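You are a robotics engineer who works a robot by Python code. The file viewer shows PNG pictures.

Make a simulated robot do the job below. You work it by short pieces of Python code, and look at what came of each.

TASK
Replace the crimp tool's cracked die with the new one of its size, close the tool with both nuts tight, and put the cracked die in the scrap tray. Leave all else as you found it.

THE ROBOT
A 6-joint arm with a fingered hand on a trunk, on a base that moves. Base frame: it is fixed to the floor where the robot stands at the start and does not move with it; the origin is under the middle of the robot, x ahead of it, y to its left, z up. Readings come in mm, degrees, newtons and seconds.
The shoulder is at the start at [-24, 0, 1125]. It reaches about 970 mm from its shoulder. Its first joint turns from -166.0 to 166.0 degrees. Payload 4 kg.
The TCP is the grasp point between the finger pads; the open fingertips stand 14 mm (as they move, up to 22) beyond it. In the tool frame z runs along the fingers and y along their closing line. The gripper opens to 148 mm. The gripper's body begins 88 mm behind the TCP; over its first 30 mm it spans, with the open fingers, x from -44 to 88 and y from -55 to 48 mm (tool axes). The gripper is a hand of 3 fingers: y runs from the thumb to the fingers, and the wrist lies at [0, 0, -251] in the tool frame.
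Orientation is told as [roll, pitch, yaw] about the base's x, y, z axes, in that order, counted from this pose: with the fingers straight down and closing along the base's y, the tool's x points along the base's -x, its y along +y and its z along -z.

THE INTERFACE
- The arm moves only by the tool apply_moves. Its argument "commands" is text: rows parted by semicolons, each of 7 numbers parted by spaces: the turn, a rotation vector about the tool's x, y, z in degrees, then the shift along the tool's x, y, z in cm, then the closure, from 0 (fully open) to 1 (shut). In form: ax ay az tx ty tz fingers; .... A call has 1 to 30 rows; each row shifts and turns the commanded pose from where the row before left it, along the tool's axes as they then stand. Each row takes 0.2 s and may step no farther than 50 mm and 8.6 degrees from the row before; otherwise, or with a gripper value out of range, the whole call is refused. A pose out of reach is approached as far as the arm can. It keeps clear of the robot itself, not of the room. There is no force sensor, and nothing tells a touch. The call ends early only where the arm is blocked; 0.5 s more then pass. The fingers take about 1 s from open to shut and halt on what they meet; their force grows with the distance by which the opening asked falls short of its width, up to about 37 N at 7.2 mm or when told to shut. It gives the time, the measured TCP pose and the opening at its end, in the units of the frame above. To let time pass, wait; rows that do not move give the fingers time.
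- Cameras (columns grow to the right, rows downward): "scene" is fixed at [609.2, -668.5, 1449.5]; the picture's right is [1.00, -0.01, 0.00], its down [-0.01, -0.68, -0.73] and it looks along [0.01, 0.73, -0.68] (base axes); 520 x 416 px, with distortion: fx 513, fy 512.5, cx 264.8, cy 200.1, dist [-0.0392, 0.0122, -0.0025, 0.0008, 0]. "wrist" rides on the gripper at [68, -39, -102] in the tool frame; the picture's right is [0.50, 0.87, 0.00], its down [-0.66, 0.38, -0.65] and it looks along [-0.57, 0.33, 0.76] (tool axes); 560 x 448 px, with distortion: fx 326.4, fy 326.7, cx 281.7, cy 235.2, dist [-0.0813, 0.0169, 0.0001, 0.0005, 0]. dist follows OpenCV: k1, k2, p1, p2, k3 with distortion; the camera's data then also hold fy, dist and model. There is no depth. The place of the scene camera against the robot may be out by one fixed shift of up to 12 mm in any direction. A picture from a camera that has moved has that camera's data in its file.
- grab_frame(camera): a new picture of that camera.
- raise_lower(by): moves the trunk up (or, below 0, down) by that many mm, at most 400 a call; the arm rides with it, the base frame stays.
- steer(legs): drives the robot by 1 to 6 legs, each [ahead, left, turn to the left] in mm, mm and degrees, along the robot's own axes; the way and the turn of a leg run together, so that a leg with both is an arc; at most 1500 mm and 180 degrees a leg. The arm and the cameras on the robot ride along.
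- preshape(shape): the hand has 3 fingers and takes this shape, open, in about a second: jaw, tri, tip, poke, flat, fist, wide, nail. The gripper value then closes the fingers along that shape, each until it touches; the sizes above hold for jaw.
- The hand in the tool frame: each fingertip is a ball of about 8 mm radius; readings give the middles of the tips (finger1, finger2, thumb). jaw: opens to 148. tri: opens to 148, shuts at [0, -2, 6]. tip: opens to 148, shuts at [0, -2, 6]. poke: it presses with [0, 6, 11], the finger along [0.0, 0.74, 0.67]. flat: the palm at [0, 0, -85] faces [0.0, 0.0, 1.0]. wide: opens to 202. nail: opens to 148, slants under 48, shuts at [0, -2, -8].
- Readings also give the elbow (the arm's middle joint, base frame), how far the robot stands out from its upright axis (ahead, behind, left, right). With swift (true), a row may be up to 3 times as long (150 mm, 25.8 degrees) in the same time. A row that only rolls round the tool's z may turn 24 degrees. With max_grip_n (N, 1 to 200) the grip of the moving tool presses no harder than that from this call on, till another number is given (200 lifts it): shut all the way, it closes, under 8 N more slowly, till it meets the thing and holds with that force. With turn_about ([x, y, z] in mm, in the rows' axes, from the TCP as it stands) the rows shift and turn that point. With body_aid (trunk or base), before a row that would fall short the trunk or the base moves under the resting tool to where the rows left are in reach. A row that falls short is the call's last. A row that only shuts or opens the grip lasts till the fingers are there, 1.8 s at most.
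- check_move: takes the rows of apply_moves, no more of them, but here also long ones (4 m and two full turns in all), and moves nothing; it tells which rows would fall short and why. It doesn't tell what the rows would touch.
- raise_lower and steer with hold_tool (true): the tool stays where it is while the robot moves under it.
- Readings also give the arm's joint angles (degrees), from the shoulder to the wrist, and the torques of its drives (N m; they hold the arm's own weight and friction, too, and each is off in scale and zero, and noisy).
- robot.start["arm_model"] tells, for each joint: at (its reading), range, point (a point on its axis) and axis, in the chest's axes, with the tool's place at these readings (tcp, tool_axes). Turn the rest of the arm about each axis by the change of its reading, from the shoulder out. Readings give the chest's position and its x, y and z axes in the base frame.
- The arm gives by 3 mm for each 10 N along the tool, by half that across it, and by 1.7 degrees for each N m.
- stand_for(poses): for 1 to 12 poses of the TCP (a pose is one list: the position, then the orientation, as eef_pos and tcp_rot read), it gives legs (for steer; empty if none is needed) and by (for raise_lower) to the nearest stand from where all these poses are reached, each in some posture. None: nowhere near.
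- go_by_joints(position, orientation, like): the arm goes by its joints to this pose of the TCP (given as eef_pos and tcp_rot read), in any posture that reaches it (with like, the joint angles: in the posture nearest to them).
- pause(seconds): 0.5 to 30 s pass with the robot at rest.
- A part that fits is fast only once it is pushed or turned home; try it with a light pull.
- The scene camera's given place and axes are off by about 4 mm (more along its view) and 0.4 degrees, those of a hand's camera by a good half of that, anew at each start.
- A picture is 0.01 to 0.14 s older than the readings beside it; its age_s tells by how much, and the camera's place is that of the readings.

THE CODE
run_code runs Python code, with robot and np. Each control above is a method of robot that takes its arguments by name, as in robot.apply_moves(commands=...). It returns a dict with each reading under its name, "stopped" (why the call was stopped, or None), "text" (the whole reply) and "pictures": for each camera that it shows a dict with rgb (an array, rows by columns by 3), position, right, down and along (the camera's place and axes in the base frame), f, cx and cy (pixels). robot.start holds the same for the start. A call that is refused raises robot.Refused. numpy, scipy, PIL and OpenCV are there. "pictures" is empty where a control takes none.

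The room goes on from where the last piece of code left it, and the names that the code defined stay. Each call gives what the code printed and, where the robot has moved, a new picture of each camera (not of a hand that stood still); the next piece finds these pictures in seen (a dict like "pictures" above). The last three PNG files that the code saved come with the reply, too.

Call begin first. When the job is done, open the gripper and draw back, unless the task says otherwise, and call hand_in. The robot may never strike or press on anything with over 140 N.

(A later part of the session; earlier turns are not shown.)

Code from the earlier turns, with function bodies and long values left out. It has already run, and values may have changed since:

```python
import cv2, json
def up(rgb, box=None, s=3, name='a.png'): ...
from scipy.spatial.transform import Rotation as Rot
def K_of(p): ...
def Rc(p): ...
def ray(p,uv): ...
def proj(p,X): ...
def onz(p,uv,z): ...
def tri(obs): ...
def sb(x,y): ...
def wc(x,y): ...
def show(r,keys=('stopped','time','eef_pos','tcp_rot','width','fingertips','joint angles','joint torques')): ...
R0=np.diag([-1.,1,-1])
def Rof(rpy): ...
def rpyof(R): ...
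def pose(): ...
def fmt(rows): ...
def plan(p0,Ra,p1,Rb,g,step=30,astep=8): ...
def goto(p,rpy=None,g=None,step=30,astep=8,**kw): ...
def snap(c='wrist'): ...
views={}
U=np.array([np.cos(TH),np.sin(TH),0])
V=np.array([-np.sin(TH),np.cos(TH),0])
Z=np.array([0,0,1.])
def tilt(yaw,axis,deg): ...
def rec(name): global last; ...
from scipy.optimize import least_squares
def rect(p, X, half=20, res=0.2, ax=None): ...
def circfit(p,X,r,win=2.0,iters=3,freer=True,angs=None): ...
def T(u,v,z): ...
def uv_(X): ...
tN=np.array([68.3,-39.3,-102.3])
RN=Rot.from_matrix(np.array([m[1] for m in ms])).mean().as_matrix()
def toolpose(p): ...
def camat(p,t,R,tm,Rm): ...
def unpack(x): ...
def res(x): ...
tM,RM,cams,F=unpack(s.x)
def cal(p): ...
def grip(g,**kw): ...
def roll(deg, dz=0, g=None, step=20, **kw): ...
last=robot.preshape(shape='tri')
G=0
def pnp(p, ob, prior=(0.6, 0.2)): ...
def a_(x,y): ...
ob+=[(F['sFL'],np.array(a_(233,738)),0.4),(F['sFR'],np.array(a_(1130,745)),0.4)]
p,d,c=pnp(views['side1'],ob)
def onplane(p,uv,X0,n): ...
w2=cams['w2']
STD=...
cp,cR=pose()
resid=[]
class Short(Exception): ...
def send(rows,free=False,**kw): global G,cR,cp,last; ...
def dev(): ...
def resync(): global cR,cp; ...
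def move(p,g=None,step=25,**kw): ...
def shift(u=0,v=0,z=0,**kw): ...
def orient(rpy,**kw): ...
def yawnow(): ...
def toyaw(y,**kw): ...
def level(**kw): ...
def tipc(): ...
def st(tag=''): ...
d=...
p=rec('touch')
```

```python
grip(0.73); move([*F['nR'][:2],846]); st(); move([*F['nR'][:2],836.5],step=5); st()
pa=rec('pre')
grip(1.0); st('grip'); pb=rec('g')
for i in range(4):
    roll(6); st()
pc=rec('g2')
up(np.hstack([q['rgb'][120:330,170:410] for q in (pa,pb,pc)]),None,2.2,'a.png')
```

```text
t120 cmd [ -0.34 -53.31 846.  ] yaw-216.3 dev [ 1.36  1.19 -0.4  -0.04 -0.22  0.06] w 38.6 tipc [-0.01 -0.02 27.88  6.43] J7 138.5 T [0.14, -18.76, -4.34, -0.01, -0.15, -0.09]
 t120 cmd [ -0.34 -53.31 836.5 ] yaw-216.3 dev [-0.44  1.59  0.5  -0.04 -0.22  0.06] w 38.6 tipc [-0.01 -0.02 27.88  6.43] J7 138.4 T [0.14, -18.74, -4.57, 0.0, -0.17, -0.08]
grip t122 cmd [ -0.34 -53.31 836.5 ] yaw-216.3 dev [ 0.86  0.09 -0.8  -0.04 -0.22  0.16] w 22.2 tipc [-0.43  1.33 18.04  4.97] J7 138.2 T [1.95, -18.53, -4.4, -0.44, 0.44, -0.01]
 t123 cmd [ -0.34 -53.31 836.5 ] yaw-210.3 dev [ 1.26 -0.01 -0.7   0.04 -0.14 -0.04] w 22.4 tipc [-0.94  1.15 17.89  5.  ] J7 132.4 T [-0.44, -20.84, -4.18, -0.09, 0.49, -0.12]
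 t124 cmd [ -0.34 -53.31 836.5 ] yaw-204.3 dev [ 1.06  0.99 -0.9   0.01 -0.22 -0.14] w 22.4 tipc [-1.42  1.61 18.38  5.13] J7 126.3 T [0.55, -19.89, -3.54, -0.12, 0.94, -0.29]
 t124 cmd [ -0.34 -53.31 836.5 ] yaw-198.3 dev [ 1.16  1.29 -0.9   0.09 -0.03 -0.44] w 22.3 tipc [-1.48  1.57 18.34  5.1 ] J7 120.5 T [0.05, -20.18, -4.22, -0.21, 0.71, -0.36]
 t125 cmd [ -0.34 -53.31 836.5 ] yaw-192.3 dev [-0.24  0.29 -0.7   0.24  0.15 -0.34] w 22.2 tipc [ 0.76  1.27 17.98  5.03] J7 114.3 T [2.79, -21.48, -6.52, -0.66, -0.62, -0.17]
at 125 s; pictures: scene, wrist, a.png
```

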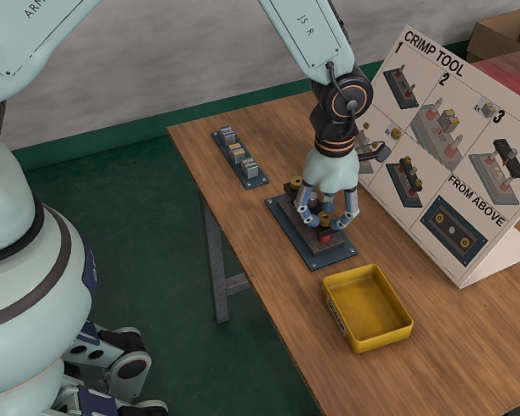

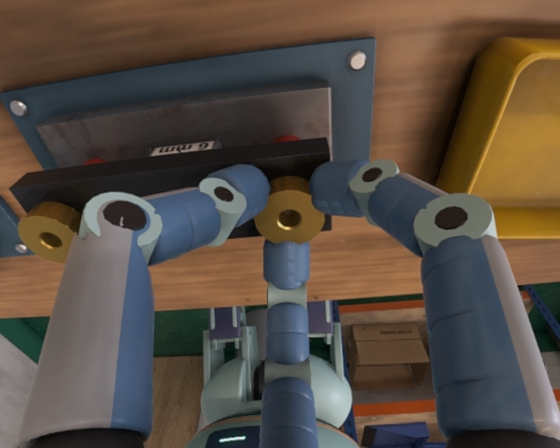

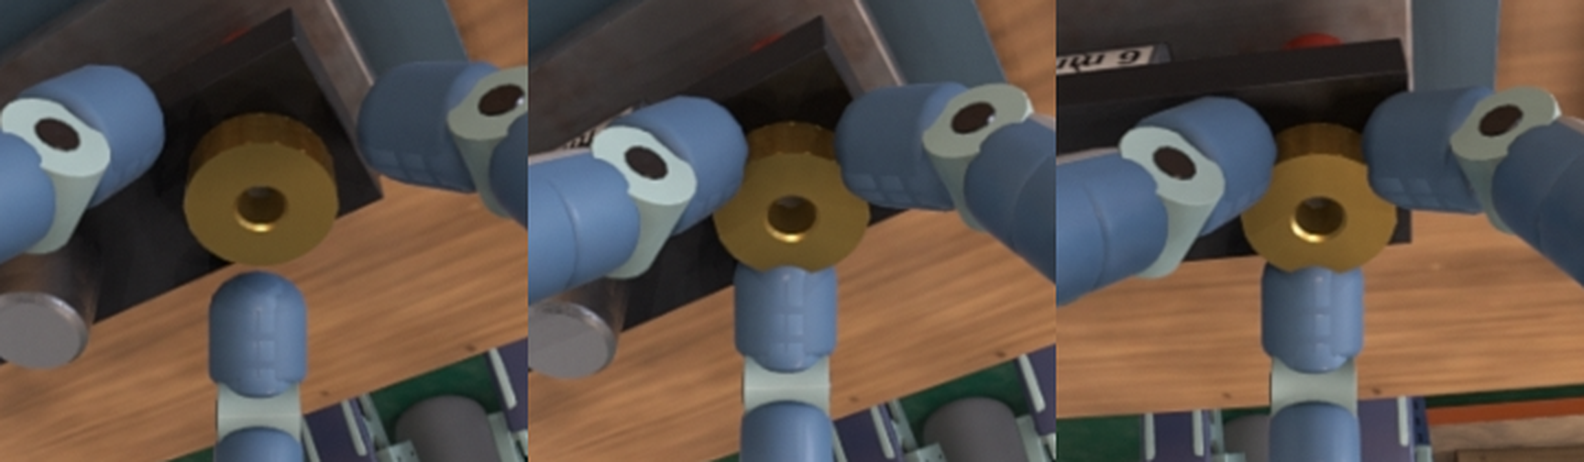

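```python
def fz():
    return last['joint torques'][1]
for i in range(9):
    roll(24,step=12); st()
pd=rec('g3')
grip(0.73); st('open'); pe=rec('g4')
up(np.hstack([q['rgb'][120:330,170:410] for q in (pd,pe)]),None,2.5,'a.png')
```

```text
t126 cmd [ -0.34 -53.31 836.5 ] yaw-168.3 dev [-10.34   0.09  -1.4   -0.11   1.     0.15] w 11.2 tipc [11.14  1.45 18.08 -1.47] J7 90.2 T [4.15, -25.48, -16.28, -0.71, -5.38, -0.15]
 t127 cmd [ -0.34 -53.31 836.5 ] yaw-144.3 dev [-8.94 -3.11 -1.   -0.11  0.66  0.05] w 13.2 tipc [11.14  1.45 18.08 -1.47] J7 66.5 T [-2.49, -25.43, -16.44, 0.88, -5.29, -0.15]
 t127 cmd [ -0.34 -53.31 836.5 ] yaw-120.3 dev [-7.24 -7.11 -0.5  -0.35  0.79 -0.25] w 13.2 tipc [11.14  1.45 18.08 -1.47] J7 42.5 T [-8.14, -25.41, -14.98, 2.03, -4.69, -0.1]
 t128 cmd [ -0.34 -53.31 836.5 ] yaw-96.3 dev [-3.24 -9.81  1.6  -0.46  0.35  0.05] w 13.2 tipc [11.14  1.45 18.08 -1.47] J7 18.6 T [-13.6, -22.94, -12.19, 3.29, -3.28, -0.14]
 t129 cmd [ -0.34 -53.31 836.5 ] yaw-72.3 dev [ 0.36 -9.41 -0.7  -0.35  0.1   0.15] w 13.2 tipc [10.92  0.9  17.52 -1.23] J7 -5.7 T [-15.98, -22.04, -8.42, 3.73, -1.08, -0.09]
 t130 cmd [ -0.34 -53.31 836.5 ] yaw-48.3 dev [ 5.16 -8.21  0.1  -0.29 -0.12 -0.24] w 13.2 tipc [10.92  0.9  17.52 -1.23] J7 -29.5 T [-15.01, -18.93, -2.27, 3.53, 1.46, 0.0]
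 t131 cmd [ -0.34 -53.31 836.5 ] yaw-24.3 dev [ 8.36 -5.41  1.1   0.02 -0.45  0.36] w 13.1 tipc [11.06  1.24 17.88 -1.37] J7 -54.4 T [-11.98, -16.57, 1.58, 2.7, 3.65, -0.06]
 t131 cmd [ -0.34 -53.31 836.5 ] yaw-0.3 dev [10.06 -2.41 -0.5  -0.2  -0.8  -0.05] w 13.4 tipc [11.06  1.24 17.88 -1.37] J7 -77.5 T [-7.42, -15.98, 5.15, 1.56, 5.04, -0.04]
 t132 cmd [ -0.34 -53.31 836.5 ] yaw23.7 dev [11.36  2.89  0.3   0.24 -0.55  0.16] w 13.2 tipc [11.03  1.19 17.81 -1.9 ] J7 -102.2 T [-1.0, -15.4, 5.8, 0.11, 5.21, -0.11]
open t134 cmd [ -0.34 -53.31 836.5 ] yaw23.7 dev [1.36 0.49 0.4  0.09 0.04 0.06] w 40.2 tipc [-0.33  0.76 28.36  5.97] J7 -102.3 T [0.16, -18.21, -4.7, 0.0, -0.09, -0.05]
at 134 s; pictures: scene, wrist, a.png
```

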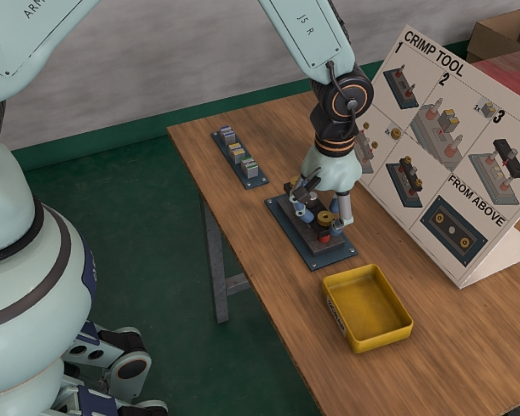

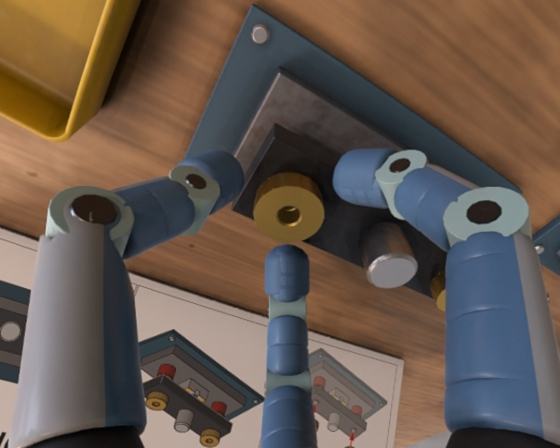

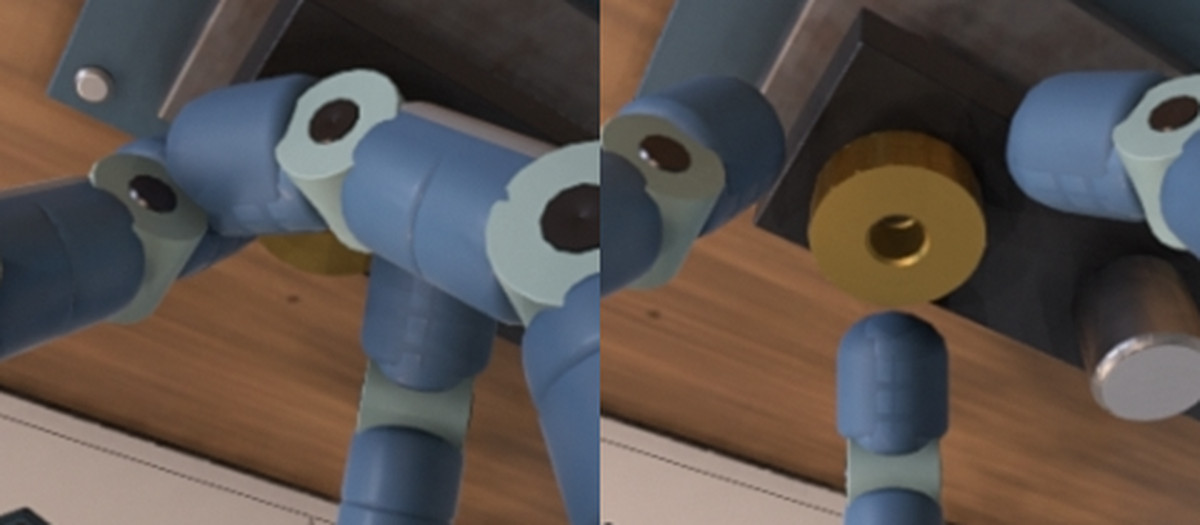

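```python
def screwobs(p,f):
    X,r_,e=circfit(p,F[f],3.9,win=1.6,iters=2); return X,r_,e
def blob(p,X,half=7):
    # centroid of a bright screw head on the dark plate
    t=rect(p,X,half,0.2).astype(float); 
    m=t[...,0]-t[...,2]*0.75
    b=np.median(np.concatenate([m[0],m[-1],m[:,0],m[:,-1]]))
    mk=(m>b+0.4*(np.percentile(m,85)-b)).astype(np.uint8)
    n,lab,stt,cen=cv2.connectedComponentsWithStats(mk); c=half/0.2
    k=lab[int(c),int(c)]
    if k==0: return None
    area=stt[k,4]*0.04
    if not(30<area<75): return None
    return np.array(X)+(-V)*(cen[k][0]*0.2-half)+(-U)*(cen[k][1]*0.2-half)
def height(p,XY,z0,r=14,angs=None):
    z=z0
    for i in range(3):
        X,r_,e=circfit(p,[*XY[:2],z],r,angs=angs); o=np.array(p['position']); d=X-o
        s=((np.array(XY[:2])-o[:2])@d[:2])/(d[:2]@d[:2]); Y=o+d*s; z=Y[2]
    return z,Y[:2]-XY[:2],r_,e
def look(name,use=('nL',),scr=('sFR','sFL','sBR','sBL'),verbose=True):
    p=rec(name); q=cal(p); ob=[]
    for f in use:
        X,r_,e=circfit(q,F[f],14,win=2.2); ob.append((F[f],proj(q,X)[0],0.15))
    got=[]
    for f in scr:
        uv=proj(q,F[f])[0]
        if not(12<uv[0]<548 and 12<uv[1]<436): continue
        X=blob(q,F[f])
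        if X is not None: ob.append((F[f],proj(q,X)[0],0.4)); got.append(f)
    q,d,c=pnp(p,ob); cams[name]=q
    if verbose: print(name,got,'corr',d,'cost %.1f'%c,'tool-cmd',q['t']-cp)
    return q
shift(z=25); grip(0.0); move(T(-25,0,875)); toyaw(-6,free=True)
q=look('h1'); print(height(q,F['nR'],835))
up(q['rgb'][::-1,::-1].copy(),(80,150,480,400),3,'a.png')
```

```text
h1 ['sFR', 'sFL'] corr [-0.76  0.12 -0.5  -0.12 -0.07  0.72] cost 10.0 tool-cmd [-0.05  0.38 -0.67]
(np.float64(835.6096602269114), array([0.  , 0.15]), np.float64(14.098017117766146), 0.0475224950967509)
at 138 s; pictures: scene, wrist, a.png
```

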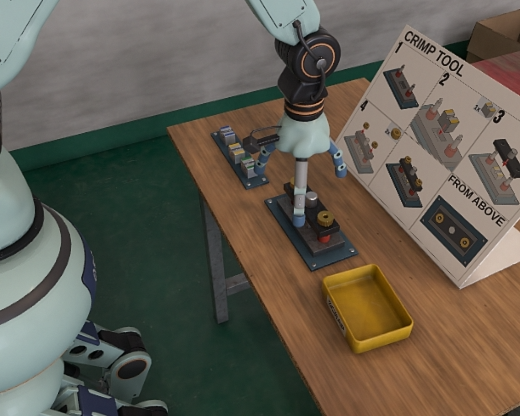

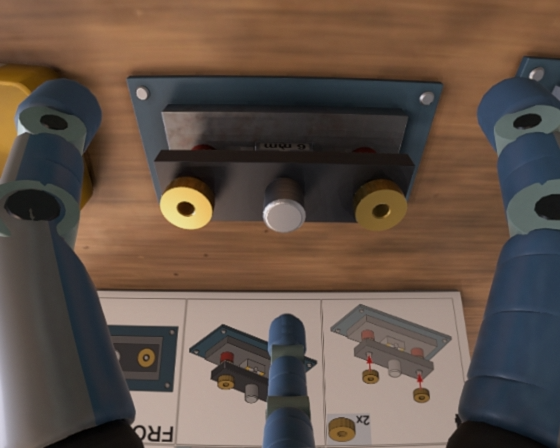

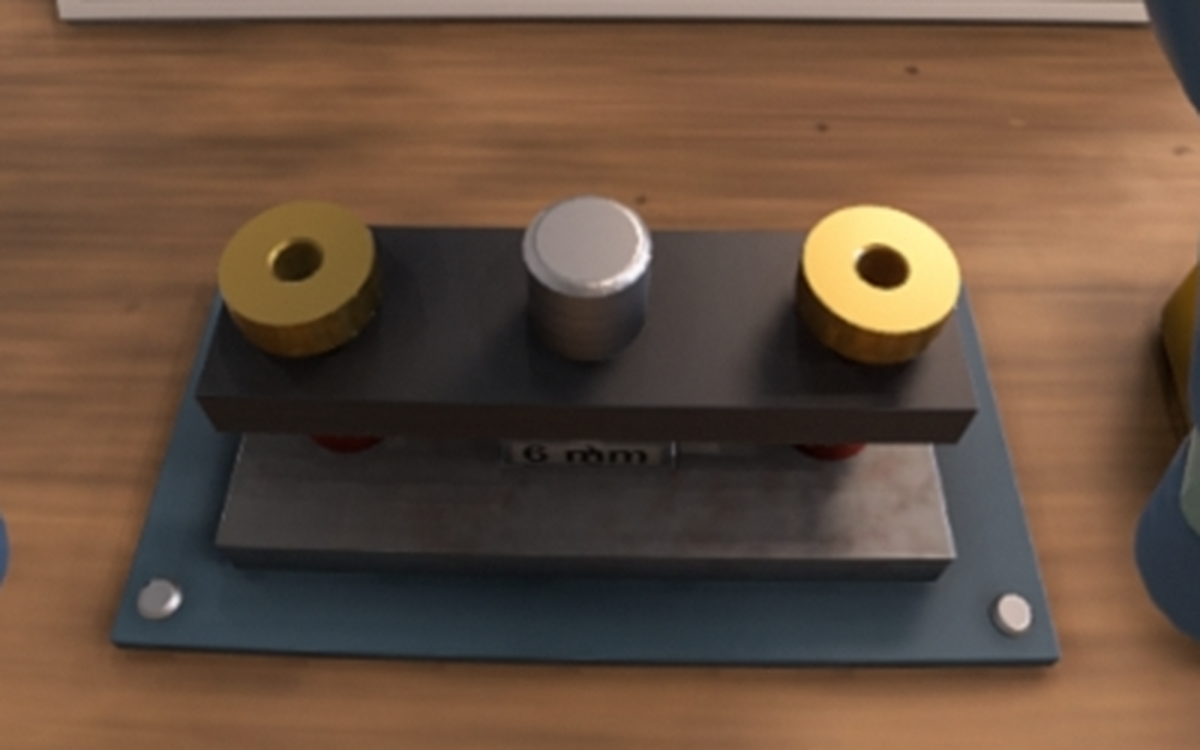

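```python
def loadxy():
    T_=last['joint torques']; return np.hypot(T_[0]-0.2,0)/0.48, (T_[5]+0.1)/0.25
def stroke(deg,dz=0,chunk=24,verbose=True,tq=None):
    n=int(np.ceil(abs(deg)/chunk)); w0=last['width']
    for i in range(n):
        roll(deg/n,dz/n,step=12)
        if verbose: st()
        d=dev(); fx,fy=loadxy()
        if abs(last['width']-w0)>2.5 or np.hypot(*d[:2])>4.5 or np.hypot(fx,fy)>12:
            st('GUARD'); return False
        if tq is not None and abs(last['joint torques'][6]+0.08)>tq:
            st('TORQUE'); return False
    return True
toyaw(-216.15,free=True); grip(0.73); move([*F['nR'][:2],855],free=True); move([*F['nR'][:2],836.3],step=8); st()
grip(1.0,max_grip_n=12); st('grip')
ok=stroke(240,1.0)
pd=rec('g3'); up(pd['rgb'][120:330,170:410],None,2.5,'a.png')
```

```text
t145 cmd [ -0.34 -53.31 836.3 ] yaw-216.1 dev [-0.94  0.89 -0.2   0.22 -0.04  0.05] w 40.4 tipc [-0.17 -0.07 27.93  5.67] J7 137.8 T [0.59, -18.58, -4.43, 0.03, -0.16, -0.09]
grip t146 cmd [ -0.34 -53.31 836.3 ] yaw-216.1 dev [-0.94  0.79 -0.7   0.22 -0.04  0.05] w 25.2 tipc [-0.33  0.3  19.21  4.53] J7 137.8 T [0.21, -18.75, -4.84, 0.07, -0.13, -0.06]
 t147 cmd [ -0.34 -53.31 836.4 ] yaw-192.2 dev [-0.84  0.89 -1.3   0.24  0.15  0.15] w 25.2 tipc [-0.53  0.18 19.1   4.63] J7 113.7 T [0.52, -18.93, -4.69, 0.06, -0.08, -0.07]
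 t148 cmd [ -0.34 -53.31 836.5 ] yaw-168.2 dev [-0.94  0.89 -1.3   0.17  0.14  0.25] w 25.2 tipc [-0.2   0.38 19.29  4.5 ] J7 89.7 T [0.4, -18.57, -4.43, 0.05, -0.12, -0.09]
 t149 cmd [ -0.34 -53.31 836.6 ] yaw-144.2 dev [-0.64  0.89 -1.3  -0.01  0.36  0.35] w 25.2 tipc [-0.87 -0.03 18.91  4.53] J7 65.6 T [0.76, -19.19, -6.12, -0.05, -0.51, -0.07]
 t150 cmd [ -0.34 -53.31 836.7 ] yaw-120.2 dev [-0.94  0.89 -1.2   0.09 -0.05  0.25] w 25.2 tipc [-0.87 -0.03 18.91  4.53] J7 41.7 T [0.38, -18.51, -5.21, -0.13, -0.06, -0.1]
 t151 cmd [ -0.34 -53.31 836.8 ] yaw-96.2 dev [-1.04  1.09 -1.3   0.01  0.1   0.55] w 25.2 tipc [-0.87 -0.03 18.91  4.53] J7 17.5 T [0.27, -18.37, -4.94, -0.07, -0.07, -0.11]
 t152 cmd [ -0.34 -53.31 836.9 ] yaw-72.1 dev [-1.14  1.09 -1.4   0.03  0.22  0.35] w 25.2 tipc [-0.87 -0.03 18.91  4.53] J7 -6.2 T [0.25, -18.26, -4.78, -0.14, -0.04, -0.1]
 t153 cmd [ -0.34 -53.31 837.  ] yaw-48.1 dev [ 0.56  0.29  0.2  -0.06  0.22  0.15] w 25.2 tipc [-0.53 -0.23 18.69  4.53] J7 -29.9 T [0.56, -17.93, -4.86, -0.05, 0.03, -0.13]
 t154 cmd [ -0.34 -53.31 837.1 ] yaw-24.2 dev [-0.24  0.29 -0.3  -0.1   0.26  0.25] w 24.3 tipc [ 0.21 -0.49 19.64  6.17] J7 -54.1 T [0.35, -17.94, -4.69, -0.22, -0.16, -0.09]
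 t155 cmd [ -0.34 -53.31 837.2 ] yaw-0.2 dev [-0.54  0.59 -0.3  -0.2   0.    0.25] w 25.0 tipc [-0.13 -1.27 18.84  5.63] J7 -77.4 T [-0.18, -18.87, -6.16, -0.06, -0.78, -0.06]
 t156 cmd [ -0.34 -53.31 837.3 ] yaw23.8 dev [ 0.36 -0.01  0.4  -0.08  0.18  0.25] w 25.0 tipc [-0.13 -1.27 18.84  5.63] J7 -102.0 T [0.33, -18.92, -4.56, -0.17, -0.28, -0.1]
at 156 s; pictures: scene, wrist, a.png
```

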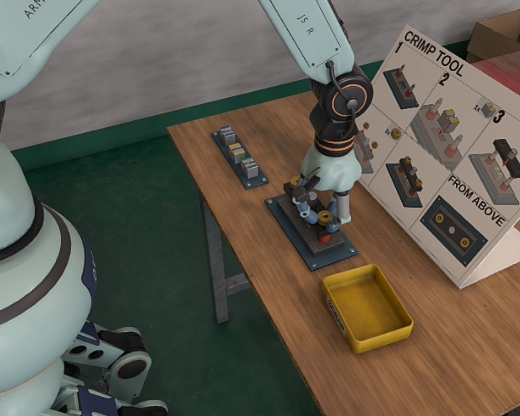

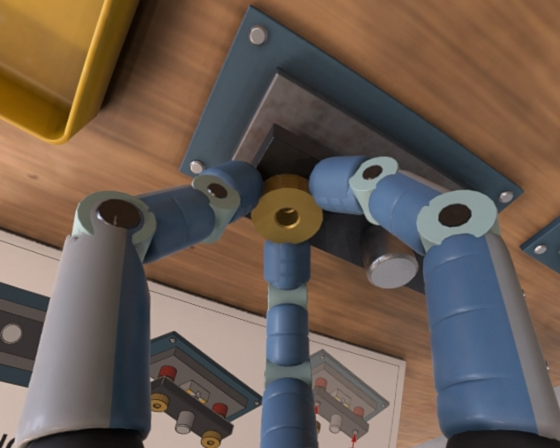

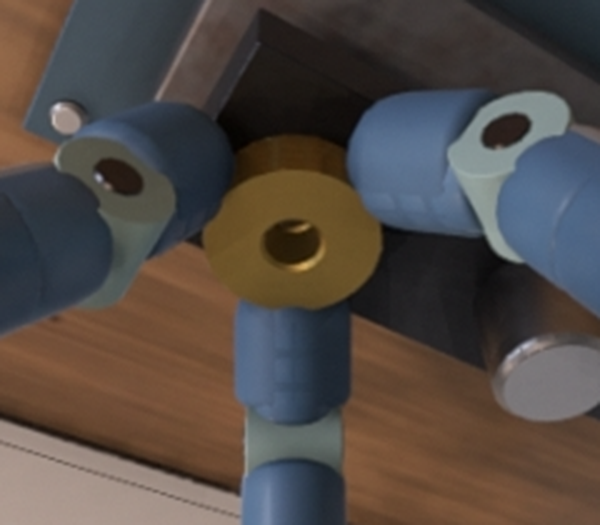

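```python
shift(z=2); st('pull'); shift(z=-2)
grip(0.73); st('open')
q=look('h2',use=()); print(height(q,F['nR'],836.5))
```

```text
pull t156 cmd [ -0.34 -53.31 839.3 ] yaw23.8 dev [ 0.26 -0.11 -1.1  -0.08  0.18  0.15] w 25.0 tipc [-0.13 -1.27 18.84  5.63] J7 -101.8 T [0.47, -20.94, -5.21, 0.01, -0.1, -0.07]
open t158 cmd [ -0.34 -53.31 837.3 ] yaw23.8 dev [ 1.26  0.79 -0.3   0.05  0.13  0.15] w 40.6 tipc [ 0.72  0.08 28.08  5.77] J7 -102.0 T [0.2, -18.3, -4.46, -0.05, -0.05, -0.07]
h2 ['sFR'] corr [ 0.2  -0.24  0.01 -0.03 -0.03  0.03] cost 0.2 tool-cmd [ 1.81  1.36 -0.  ]
(np.float64(838.2121711194259), array([-0.09,  0.06]), np.float64(13.95644091608792), 0.06462690111626829)
at 158 s; pictures: scene, wrist
```

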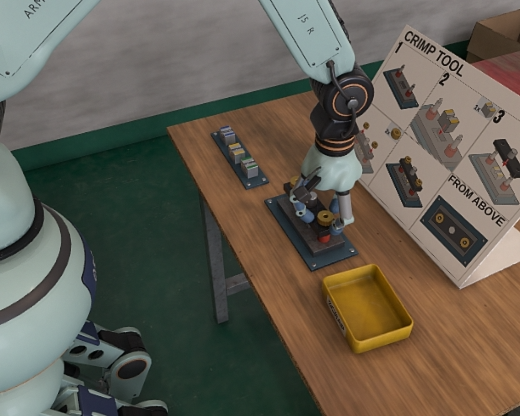

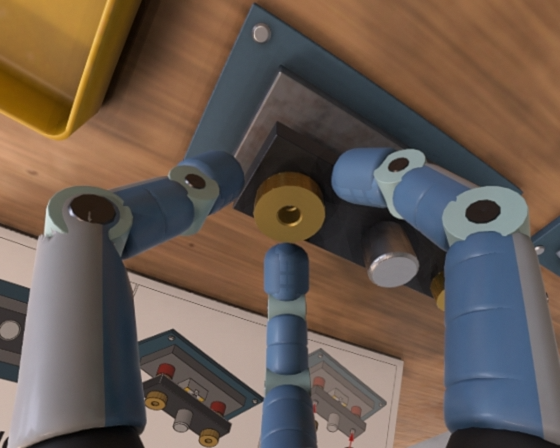

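```python
def toolpose(p):
    R=Rc(p).T@RN.T; t=np.array(p['position'])-R@tN
    if 'tcp' in p: t=(t+p['tcp'])/2
    if p.get('cp') is not None:
        t=0.3*t+0.7*p['cp']; R=Rot.from_matrix([R,p['cR']]).mean([0.3,0.7]).as_matrix()
    return t,R
_rec=rec
def rec(name,free=True):
    p=_rec(name)
    if free: p['cp']=cp.copy(); p['cR']=cR.copy()
    return p
def stdview(name,use):
    if cp[2]<862: move([*cp[:2],865])
    grip(0.3); toyaw(-6); move(T(-25,0,875),free=True)
    return look(name,use=use)
q=stdview('h3',('nL',)); print(height(q,F['nR'],837))
up(q['rgb'][::-1,::-1].copy(),(80,150,480,400),3,'a.png')
```

```text
h3 ['sFR', 'sFL'] corr [-0.69 -0.48 -1.48 -0.06 -0.01  0.3 ] cost 5.9 tool-cmd [-0.96 -0.73 -2.1 ]
(np.float64(836.7790199053445), array([0.  , 0.11]), np.float64(14.053208978591062), 0.05529446915145811)
at 162 s; pictures: scene, wrist, a.png
```

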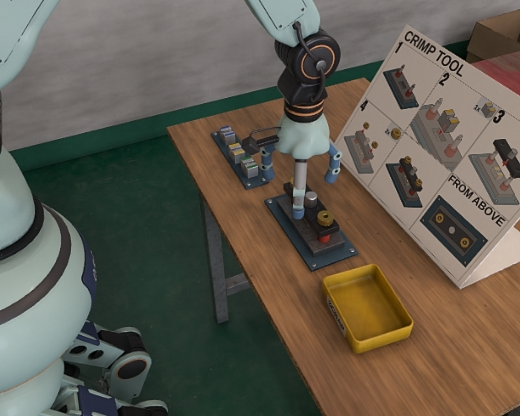

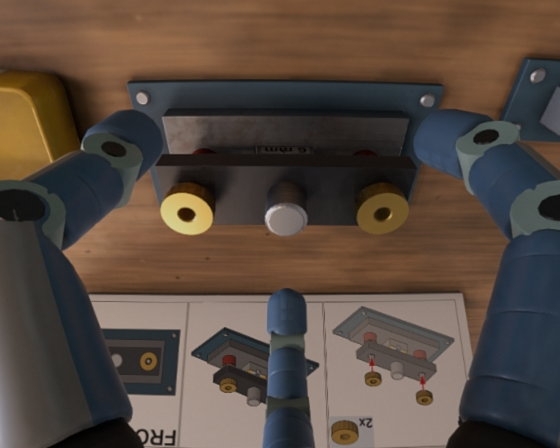

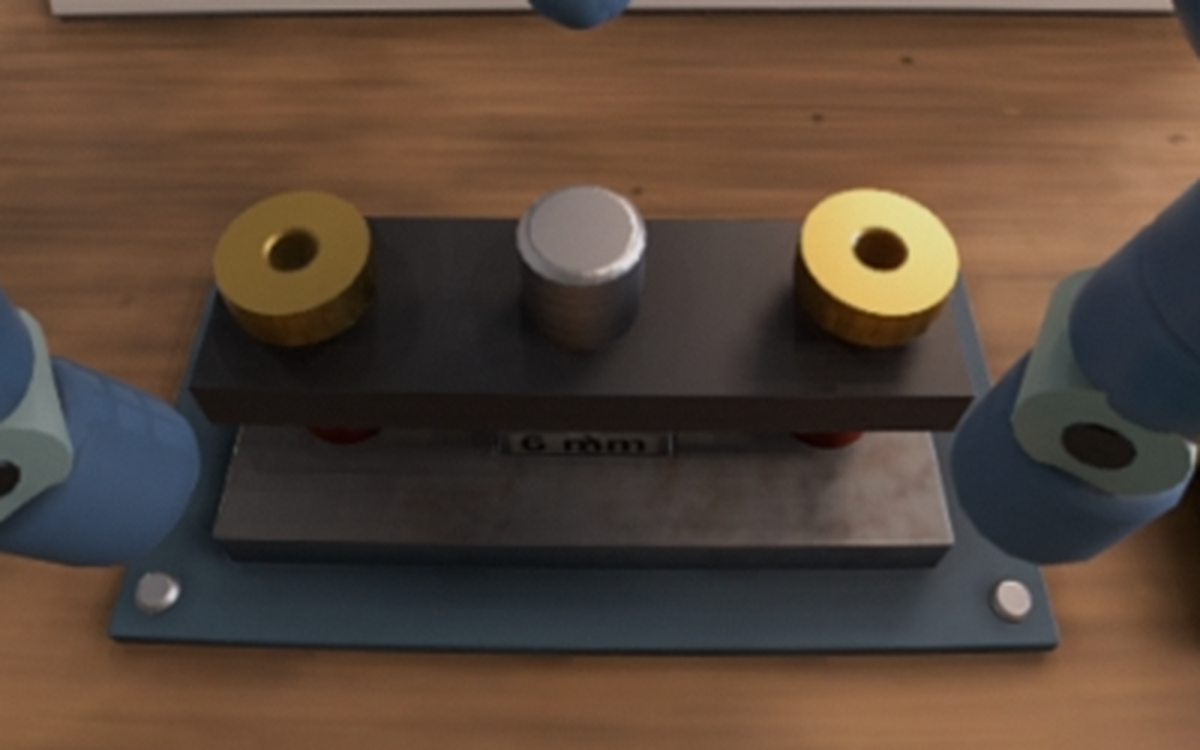

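```python
st(); print(np.array(resid))
def cycle(f,ztop,y0,deg=240,rise=1.2,force=12,verbose=False):
    if cp[2]<862: move([*cp[:2],862])
    grip(0.73); move([*F[f][:2],862],free=True); toyaw(y0,free=True)
    move([*F[f][:2],ztop+0.8],step=10,free=True); st('down'); t0=fz()
    grip(1.0,max_grip_n=force); st('grip')
    ok=stroke(deg,rise,verbose=verbose); st('end')
    if not ok: return None
    a=fz(); shift(z=2.5); st('pull'); b=fz()
    return a,b
print(cycle('nR',836.8,-216.15))
```

```text
t162 cmd [-25.  -0. 875.] yaw-6.0 dev [-1.03 -1.79 -2.4   0.01  0.1   0.3 ] w 102.4 tipc [-0.24 -0.25 59.95  6.07] J7 -65.2 T [0.02, -16.27, -4.68, 0.05, 0.0, -0.1]
[[ 0.67 -0.19 -0.4  -0.01 -0.1  -0.1 ]
 [ 0.77  0.01 -0.6   0.14  0.02 -0.25]
 [-0.34  0.09 -1.3   0.26  0.18  0.05]
 [-1.03 -1.79 -2.4   0.01  0.1   0.3 ]]
down t168 cmd [ -0.34 -53.31 837.6 ] yaw-216.1 dev [ 0.96  0.19 -1.5  -0.08  0.06  0.35] w 40.2 tipc [ 0.1   0.92 27.72  6.07] J7 138.1 T [0.57, -18.31, -4.74, -0.03, -0.01, -0.13]
grip t170 cmd [ -0.34 -53.31 837.6 ] yaw-216.1 dev [ 0.76  0.19 -2.   -0.02  0.14  0.35] w 25.3 tipc [ 0.46  0.22 19.53  4.8 ] J7 138.1 T [0.62, -19.23, -5.32, -0.05, -0.21, -0.09]
end t179 cmd [ -0.34 -53.31 838.8 ] yaw23.8 dev [-0.44  0.69 -0.9  -0.27 -0.12  0.25] w 24.4 tipc [ 0.51 -0.07 19.24  4.97] J7 -101.5 T [0.76, -17.98, -5.26, 0.02, -0.09, -0.11]
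pull t180 cmd [ -0.34 -53.31 841.3 ] yaw23.8 dev [ 0.16  0.99 -4.5  -0.13  0.05  0.05] w 24.4 tipc [ 0.52 -0.41 19.4   5.23] J7 -101.4 T [0.42, -20.17, -5.58, -0.02, -0.1, -0.07]
(-17.98, -20.17)
at 180 s; pictures: scene, wrist
```

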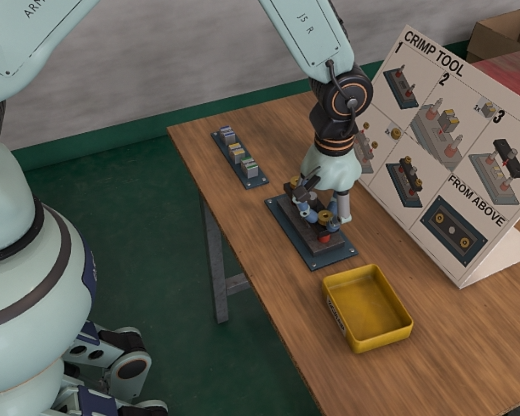

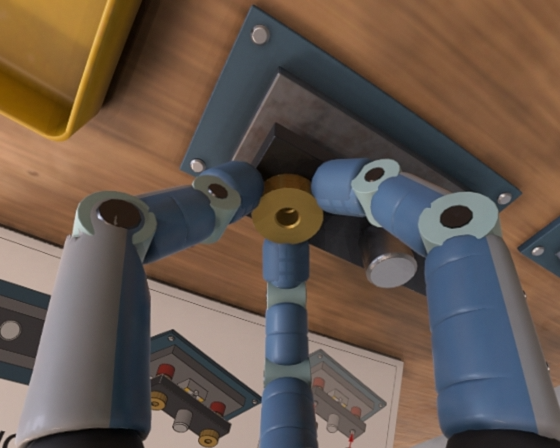

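```python
zt=838.0
for k in range(3):
    shift(z=-2.5); grip(0.73)
    ab=cycle('nR',zt+0.8,-216.15); zt+=1.2
    print(k,ab)
    if ab is None or ab[0]-ab[1]<1.2: break
print(np.array(resid))
```

```text
down t186 cmd [ -0.34 -53.31 839.6 ] yaw-216.1 dev [ 0.66  0.89 -1.8   0.12  0.16  0.35] w 41.2 tipc [ 0.16 -0.81 27.79  6.3 ] J7 137.7 T [0.29, -17.95, -4.47, -0.03, -0.14, -0.11]
grip t188 cmd [ -0.34 -53.31 839.6 ] yaw-216.1 dev [-0.64  0.79 -2.9   0.12  0.16  0.35] w 24.4 tipc [ 0.    1.36 19.56  4.97] J7 137.8 T [-1.28, -18.54, -5.26, 0.18, -0.3, -0.07]
end t197 cmd [ -0.34 -53.31 840.8 ] yaw23.9 dev [ 0.96 -0.71 -3.1   0.04 -0.09  0.45] w 25.1 tipc [ 0.28  0.91 19.12  4.67] J7 -102.2 T [-1.33, -16.96, -4.85, 0.4, -0.27, -0.11]
pull t198 cmd [ -0.34 -53.31 843.3 ] yaw23.9 dev [ 0.86 -0.81 -4.9   0.04 -0.09  0.45] w 24.9 tipc [ 0.74  0.63 18.87  5.27] J7 -102.2 T [-1.39, -20.76, -5.51, 0.33, -0.23, -0.08]
0 (-16.96, -20.76)
down t204 cmd [ -0.34 -53.31 840.8 ] yaw-216.1 dev [ 0.86  0.29 -4.9   0.16 -0.12  0.45] w 42.3 tipc [-0.36 -0.45 28.15  5.27] J7 137.4 T [0.6, -18.18, -4.46, 0.08, -0.17, -0.1]
grip t206 cmd [ -0.34 -53.31 840.8 ] yaw-216.1 dev [ 0.46  0.09 -5.2   0.16 -0.12  0.45] w 23.9 tipc [-0.37  0.54 19.34  5.27] J7 137.3 T [0.49, -19.01, -5.31, -0.01, -0.39, -0.11]
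end t216 cmd [ -0.34 -53.31 842.  ] yaw23.9 dev [ 1.26 -0.71 -4.    0.13 -0.05  0.35] w 24.2 tipc [ 0.48 -0.05 18.76  5.7 ] J7 -102.5 T [-0.05, -18.58, -5.04, 0.04, -0.16, -0.08]
pull t217 cmd [ -0.34 -53.31 844.5 ] yaw23.9 dev [ 0.76 -0.61 -5.8   0.05  0.13  0.15] w 23.5 tipc [ 1.51  0.33 19.6   6.  ] J7 -102.3 T [0.26, -21.74, -6.24, -0.05, -0.48, -0.08]
1 (-18.58, -21.74)
down t223 cmd [ -0.34 -53.31 842.  ] yaw-216.1 dev [ 1.06  0.99 -6.1   0.12  0.16  0.35] w 41.2 tipc [-0.19  0.11 27.61  5.73] J7 137.3 T [-0.02, -18.93, -4.33, -0.01, -0.17, -0.09]
grip t225 cmd [ -0.34 -53.31 842.  ] yaw-216.1 dev [ 1.06  0.59 -5.5   0.12  0.16  0.45] w 23.9 tipc [-0.35  1.06 19.97  5.67] J7 137.3 T [0.57, -18.64, -5.0, -0.05, -0.46, -0.08]
end t235 cmd [ -0.34 -53.31 843.2 ] yaw23.9 dev [-0.34 -0.71 -5.6   0.05  0.13  0.45] w 24.3 tipc [-0.15  0.51 19.01  5.07] J7 -102.5 T [-0.84, -20.71, -7.21, 0.15, -0.87, -0.02]
pull t236 cmd [ -0.34 -53.31 845.7 ] yaw23.9 dev [ 0.36 -0.21 -8.1   0.05  0.13  0.55] w 24.2 tipc [ 0.16  0.63 19.23  5.27] J7 -102.7 T [0.47, -22.24, -7.31, 0.1, -0.84, -0.13]
2 (-20.71, -22.24)
[[ 0.67 -0.19 -0.4  -0.01 -0.1  -0.1 ]
 [ 0.77  0.01 -0.6   0.14  0.02 -0.25]
 [-0.34  0.09 -1.3   0.26  0.18  0.05]
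 [-1.03 -1.79 -2.4   0.01  0.1   0.3 ]
 [-1.84 -0.91 -1.4   0.11  0.09  0.5 ]
 [-0.04  1.09 -2.   -0.1   0.2   0.15]
 [ 0.96  0.19 -1.5  -0.08  0.06  0.35]
 [ 0.36  0.39 -0.6  -0.22  0.01  0.05]
 [ 0.46  1.29 -1.6   0.12  0.16  0.25]
 [ 0.66  0.89 -1.8   0.12  0.16  0.35]
 [-0.74  1.59 -4.9  -0.01 -0.22  0.15]
 [ 0.66 -0.61 -1.9   0.1  -0.2   0.25]
 [ 0.86  0.29 -4.9   0.16 -0.12  0.45]
 [ 0.06  0.79 -5.3   0.13 -0.05  0.35]
 [ 0.86  0.99 -6.1   0.12  0.16  0.25]
 [ 1.06  0.99 -6.1   0.12  0.16  0.35]]
at 235 s; pictures: scene, wrist
```

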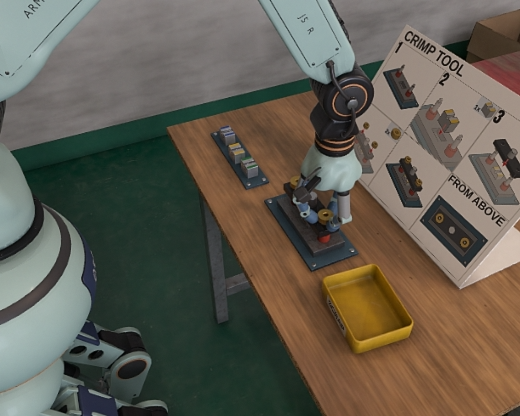

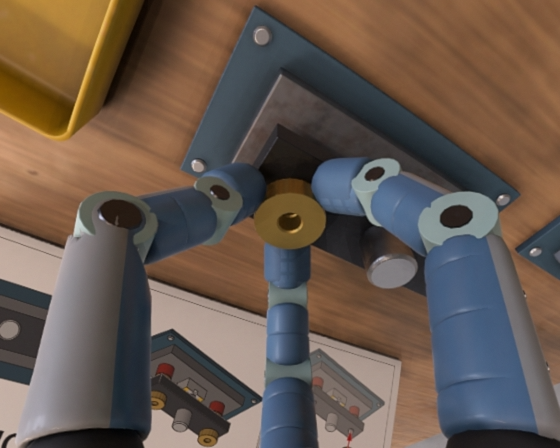

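```python
shift(z=-2); st('back'); grip(0.73); st('open'); resid.clear()
shift(z=25,free=True); st()
def sync(n=3,verbose=True):
    global cp,cR
    resid.clear()
    for i in range(n):
        shift(z=(2 if i%2==0 else -2),free=True)
    m=np.mean(resid,0)
    if verbose: print('sync',m)
    cp=cp+m[:3]; cR=Rot.from_rotvec(m[3:]*0.7,degrees=True).as_matrix()@cR; resid.clear()
sync(4); level()
q=stdview('h4',('nL',)); print(height(q,F['nR'],842)); st()
up(q['rgb'][::-1,::-1].copy(),(80,150,480,400),3,'a.png')
```

```text
back t236 cmd [ -0.34 -53.31 843.7 ] yaw23.9 dev [ 0.36 -0.01 -6.5   0.05  0.13  0.55] w 24.2 tipc [ 0.27  0.7  19.3   5.4 ] J7 -102.6 T [-0.71, -21.26, -7.43, 0.12, -0.9, -0.06]
open t238 cmd [ -0.34 -53.31 843.7 ] yaw23.9 dev [ 1.56  1.39 -5.3   0.    0.    0.45] w 39.8 tipc [ 0.83  0.17 28.    6.07] J7 -102.3 T [0.24, -18.38, -4.66, -0.01, -0.09, -0.08]
 t238 cmd [ -0.34 -53.31 868.7 ] yaw23.9 dev [ 0.36 -0.01 -5.7   0.    0.    0.45] w 39.8 tipc [ 0.83  0.17 28.    6.07] J7 -102.1 T [0.1, -17.71, -4.9, -0.03, 0.06, -0.07]
sync [ 0.58  0.57 -5.92  0.    0.    0.4 ]
h4 ['sFR', 'sFL'] corr [-0.37 -0.28 -0.92 -0.05 -0.09  0.09] cost 2.3 tool-cmd [-0.85 -0.13 -1.37]
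(np.float64(840.1735202611158), array([0.01, 0.18]), np.float64(14.020412333544057), 0.047825951423381335)
 t248 cmd [-25.  -0. 875.] yaw-6.0 dev [-1.83  0.51 -1.7   0.1  -0.01 -0.1 ] w 99.8 tipc [ 0.61 -0.16 59.64  6.13] J7 -64.6 T [-0.16, -16.79, -4.55, 0.03, 0.05, -0.1]
at 248 s; pictures: scene, wrist, a.png
```

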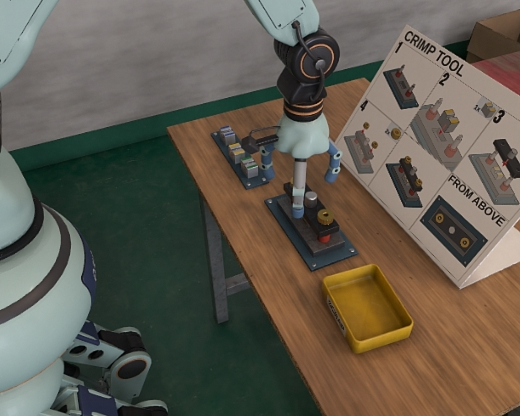

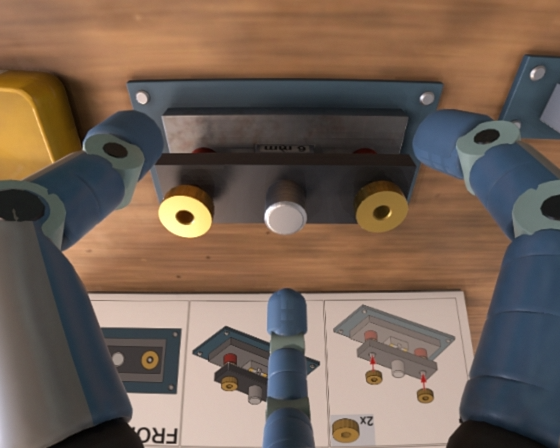

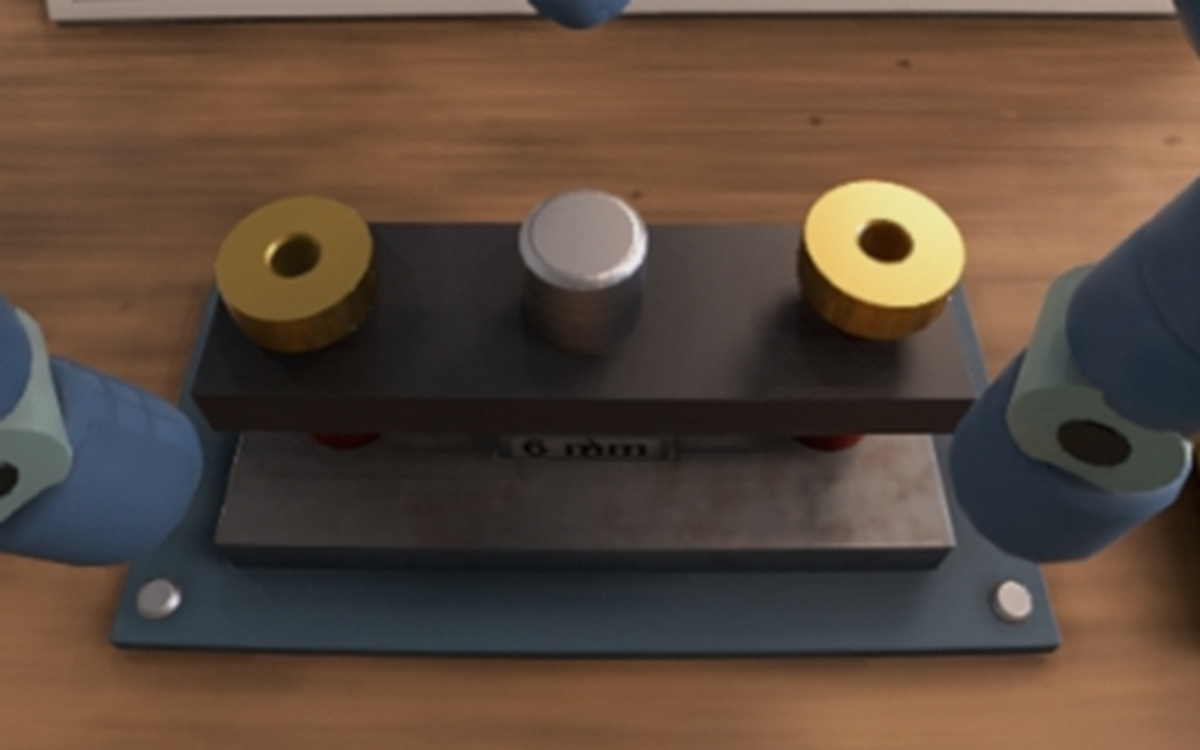

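```python
def upd(k=0.4):
    global cp,cR
    m=dev(); cp=cp+k*m[:3]; cR=Rot.from_rotvec(m[3:]*k*0.5,degrees=True).as_matrix()@cR
def fmove(p,**kw): move(p,**kw); upd()
def approach(X,z,y0,g=0.73,zs=862):
    if cp[2]<zs-3: move([*cp[:2],zs]); upd(0.7)
    if G!=g: grip(g); upd()
    fmove([*X[:2],zs]); toyaw(y0); upd(); level(); upd()
    fmove([*X[:2],z+12]); fmove([*X[:2],z+4]); fmove([*X[:2],z])
def cycle(f,ztop,y0,deg=240,rise=0.83,force=12,verbose=False,depth=0.5):
    approach(F[f],ztop+depth,y0); st('down')
    grip(1.0,max_grip_n=force)
    ok=stroke(deg,rise,verbose=verbose,chunk=48); st('end')
    if not ok: return None
    a=fz(); z0=last['eef_pos'][2]; shift(z=3.5); st('pull'); b=fz()
    return round(a-b,1),round(last['eef_pos'][2]-z0,1)
zt=840.2; free=False
for k in range(5):
    ab=cycle('nR',zt,-216.15); zt+=0.83
    print(k,zt,ab)
    if ab is None: break
    if ab[0]<1.8 and ab[1]>1.8: free=True; break
    shift(z=-3.5); grip(0.73)
print(free)
```

```text
down t255 cmd [  0.15 -53.53 840.54] yaw-216.1 dev [ 0.82 -0.   -0.24 -0.01  0.01  0.09] w 38.4 tipc [-0.24 -0.15 27.76  5.83] J7 138.2 T [0.31, -17.98, -4.68, 0.0, -0.16, -0.09]
end t264 cmd [  0.15 -53.53 841.37] yaw23.9 dev [-1.98 -0.3  -0.47 -0.01  0.01 -0.21] w 23.9 tipc [-0.73  0.37 19.28  5.73] J7 -101.8 T [0.01, -18.91, -5.06, 0.0, -0.46, -0.07]
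pull t265 cmd [  0.15 -53.53 844.87] yaw23.9 dev [ 0.52 -0.   -0.17 -0.01  0.01 -0.11] w 23.8 tipc [-0.73  0.37 19.28  5.73] J7 -101.8 T [0.52, -18.04, -4.94, -0.07, 0.06, -0.02]
0 841.0300000000001 (-0.9, 3.8)
True
at 265 s; pictures: scene, wrist
```

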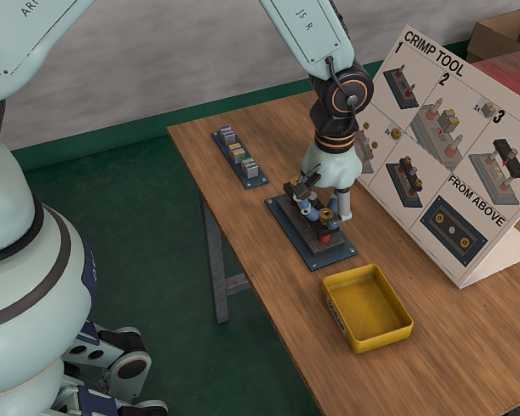

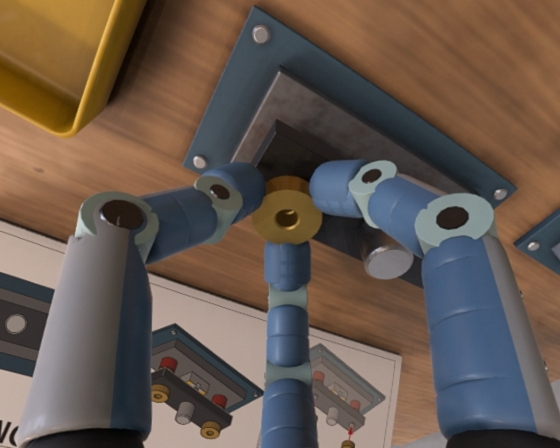

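```python
shift(z=8,step=4); st(); shift(z=20,step=10); upd(); st()
def inhand(p,z0=0.5,r=14):
    # centre of the held nut's top in the tool frame (tool must point down)
    q=camat(p,np.zeros(3),R0,tM,RM)
    X,r_,e=circfit(q,[0,0,-z0],r,win=2.5); Xh,rh,eh=circfit(q,X,4.6,win=1.2)
    return R0.T@X,r_,e,R0.T@Xh,rh
pn=rec('nutheld'); print(inhand(pn))
fmove(T(-95,-45,872)); 
q=look('s1',use=('nL',)); up(q['rgb'][::-1,::-1].copy(),None,2,'a.png')
fmove(T(-95,-45,800)); level(); fmove(T(-95,-45,785)); st()
```

```text
t266 cmd [  0.15 -53.53 852.87] yaw23.9 dev [ 0.12  0.1  -0.77 -0.01  0.01 -0.21] w 23.8 tipc [-0.73  0.37 19.28  5.73] J7 -101.7 T [0.63, -18.49, -5.01, -0.04, 0.02, -0.1]
 t266 cmd [ -0.3  -53.29 872.44] yaw23.9 dev [-0.77  0.06 -0.64 -0.01  0.   -0.17] w 23.8 tipc [-0.73  0.37 19.28  5.73] J7 -101.6 T [0.28, -17.51, -5.07, -0.01, 0.04, -0.08]
(array([-0.7,  0.2,  0.5]), np.float64(13.956113801412968), 0.1498196676553653, array([-0.21, -0.21,  0.5 ]), np.float64(4.446251814066817))
s1 ['sFR', 'sFL'] corr [-1.03 -0.05 -0.95 -0.23  0.12  0.23] cost 4.5 tool-cmd [-1.26 -0.32 -1.12]
 t270 cmd [-95.09 -44.49 784.6 ] yaw23.8 dev [-0.42  0.64 -0.6  -0.    0.   -0.09] w 23.9 tipc [-1.21  0.1  19.02  5.33] J7 -106.8 T [0.55, -16.33, -2.88, 0.0, -0.07, -0.09]
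at 270 s; pictures: scene, wrist, a.png
```

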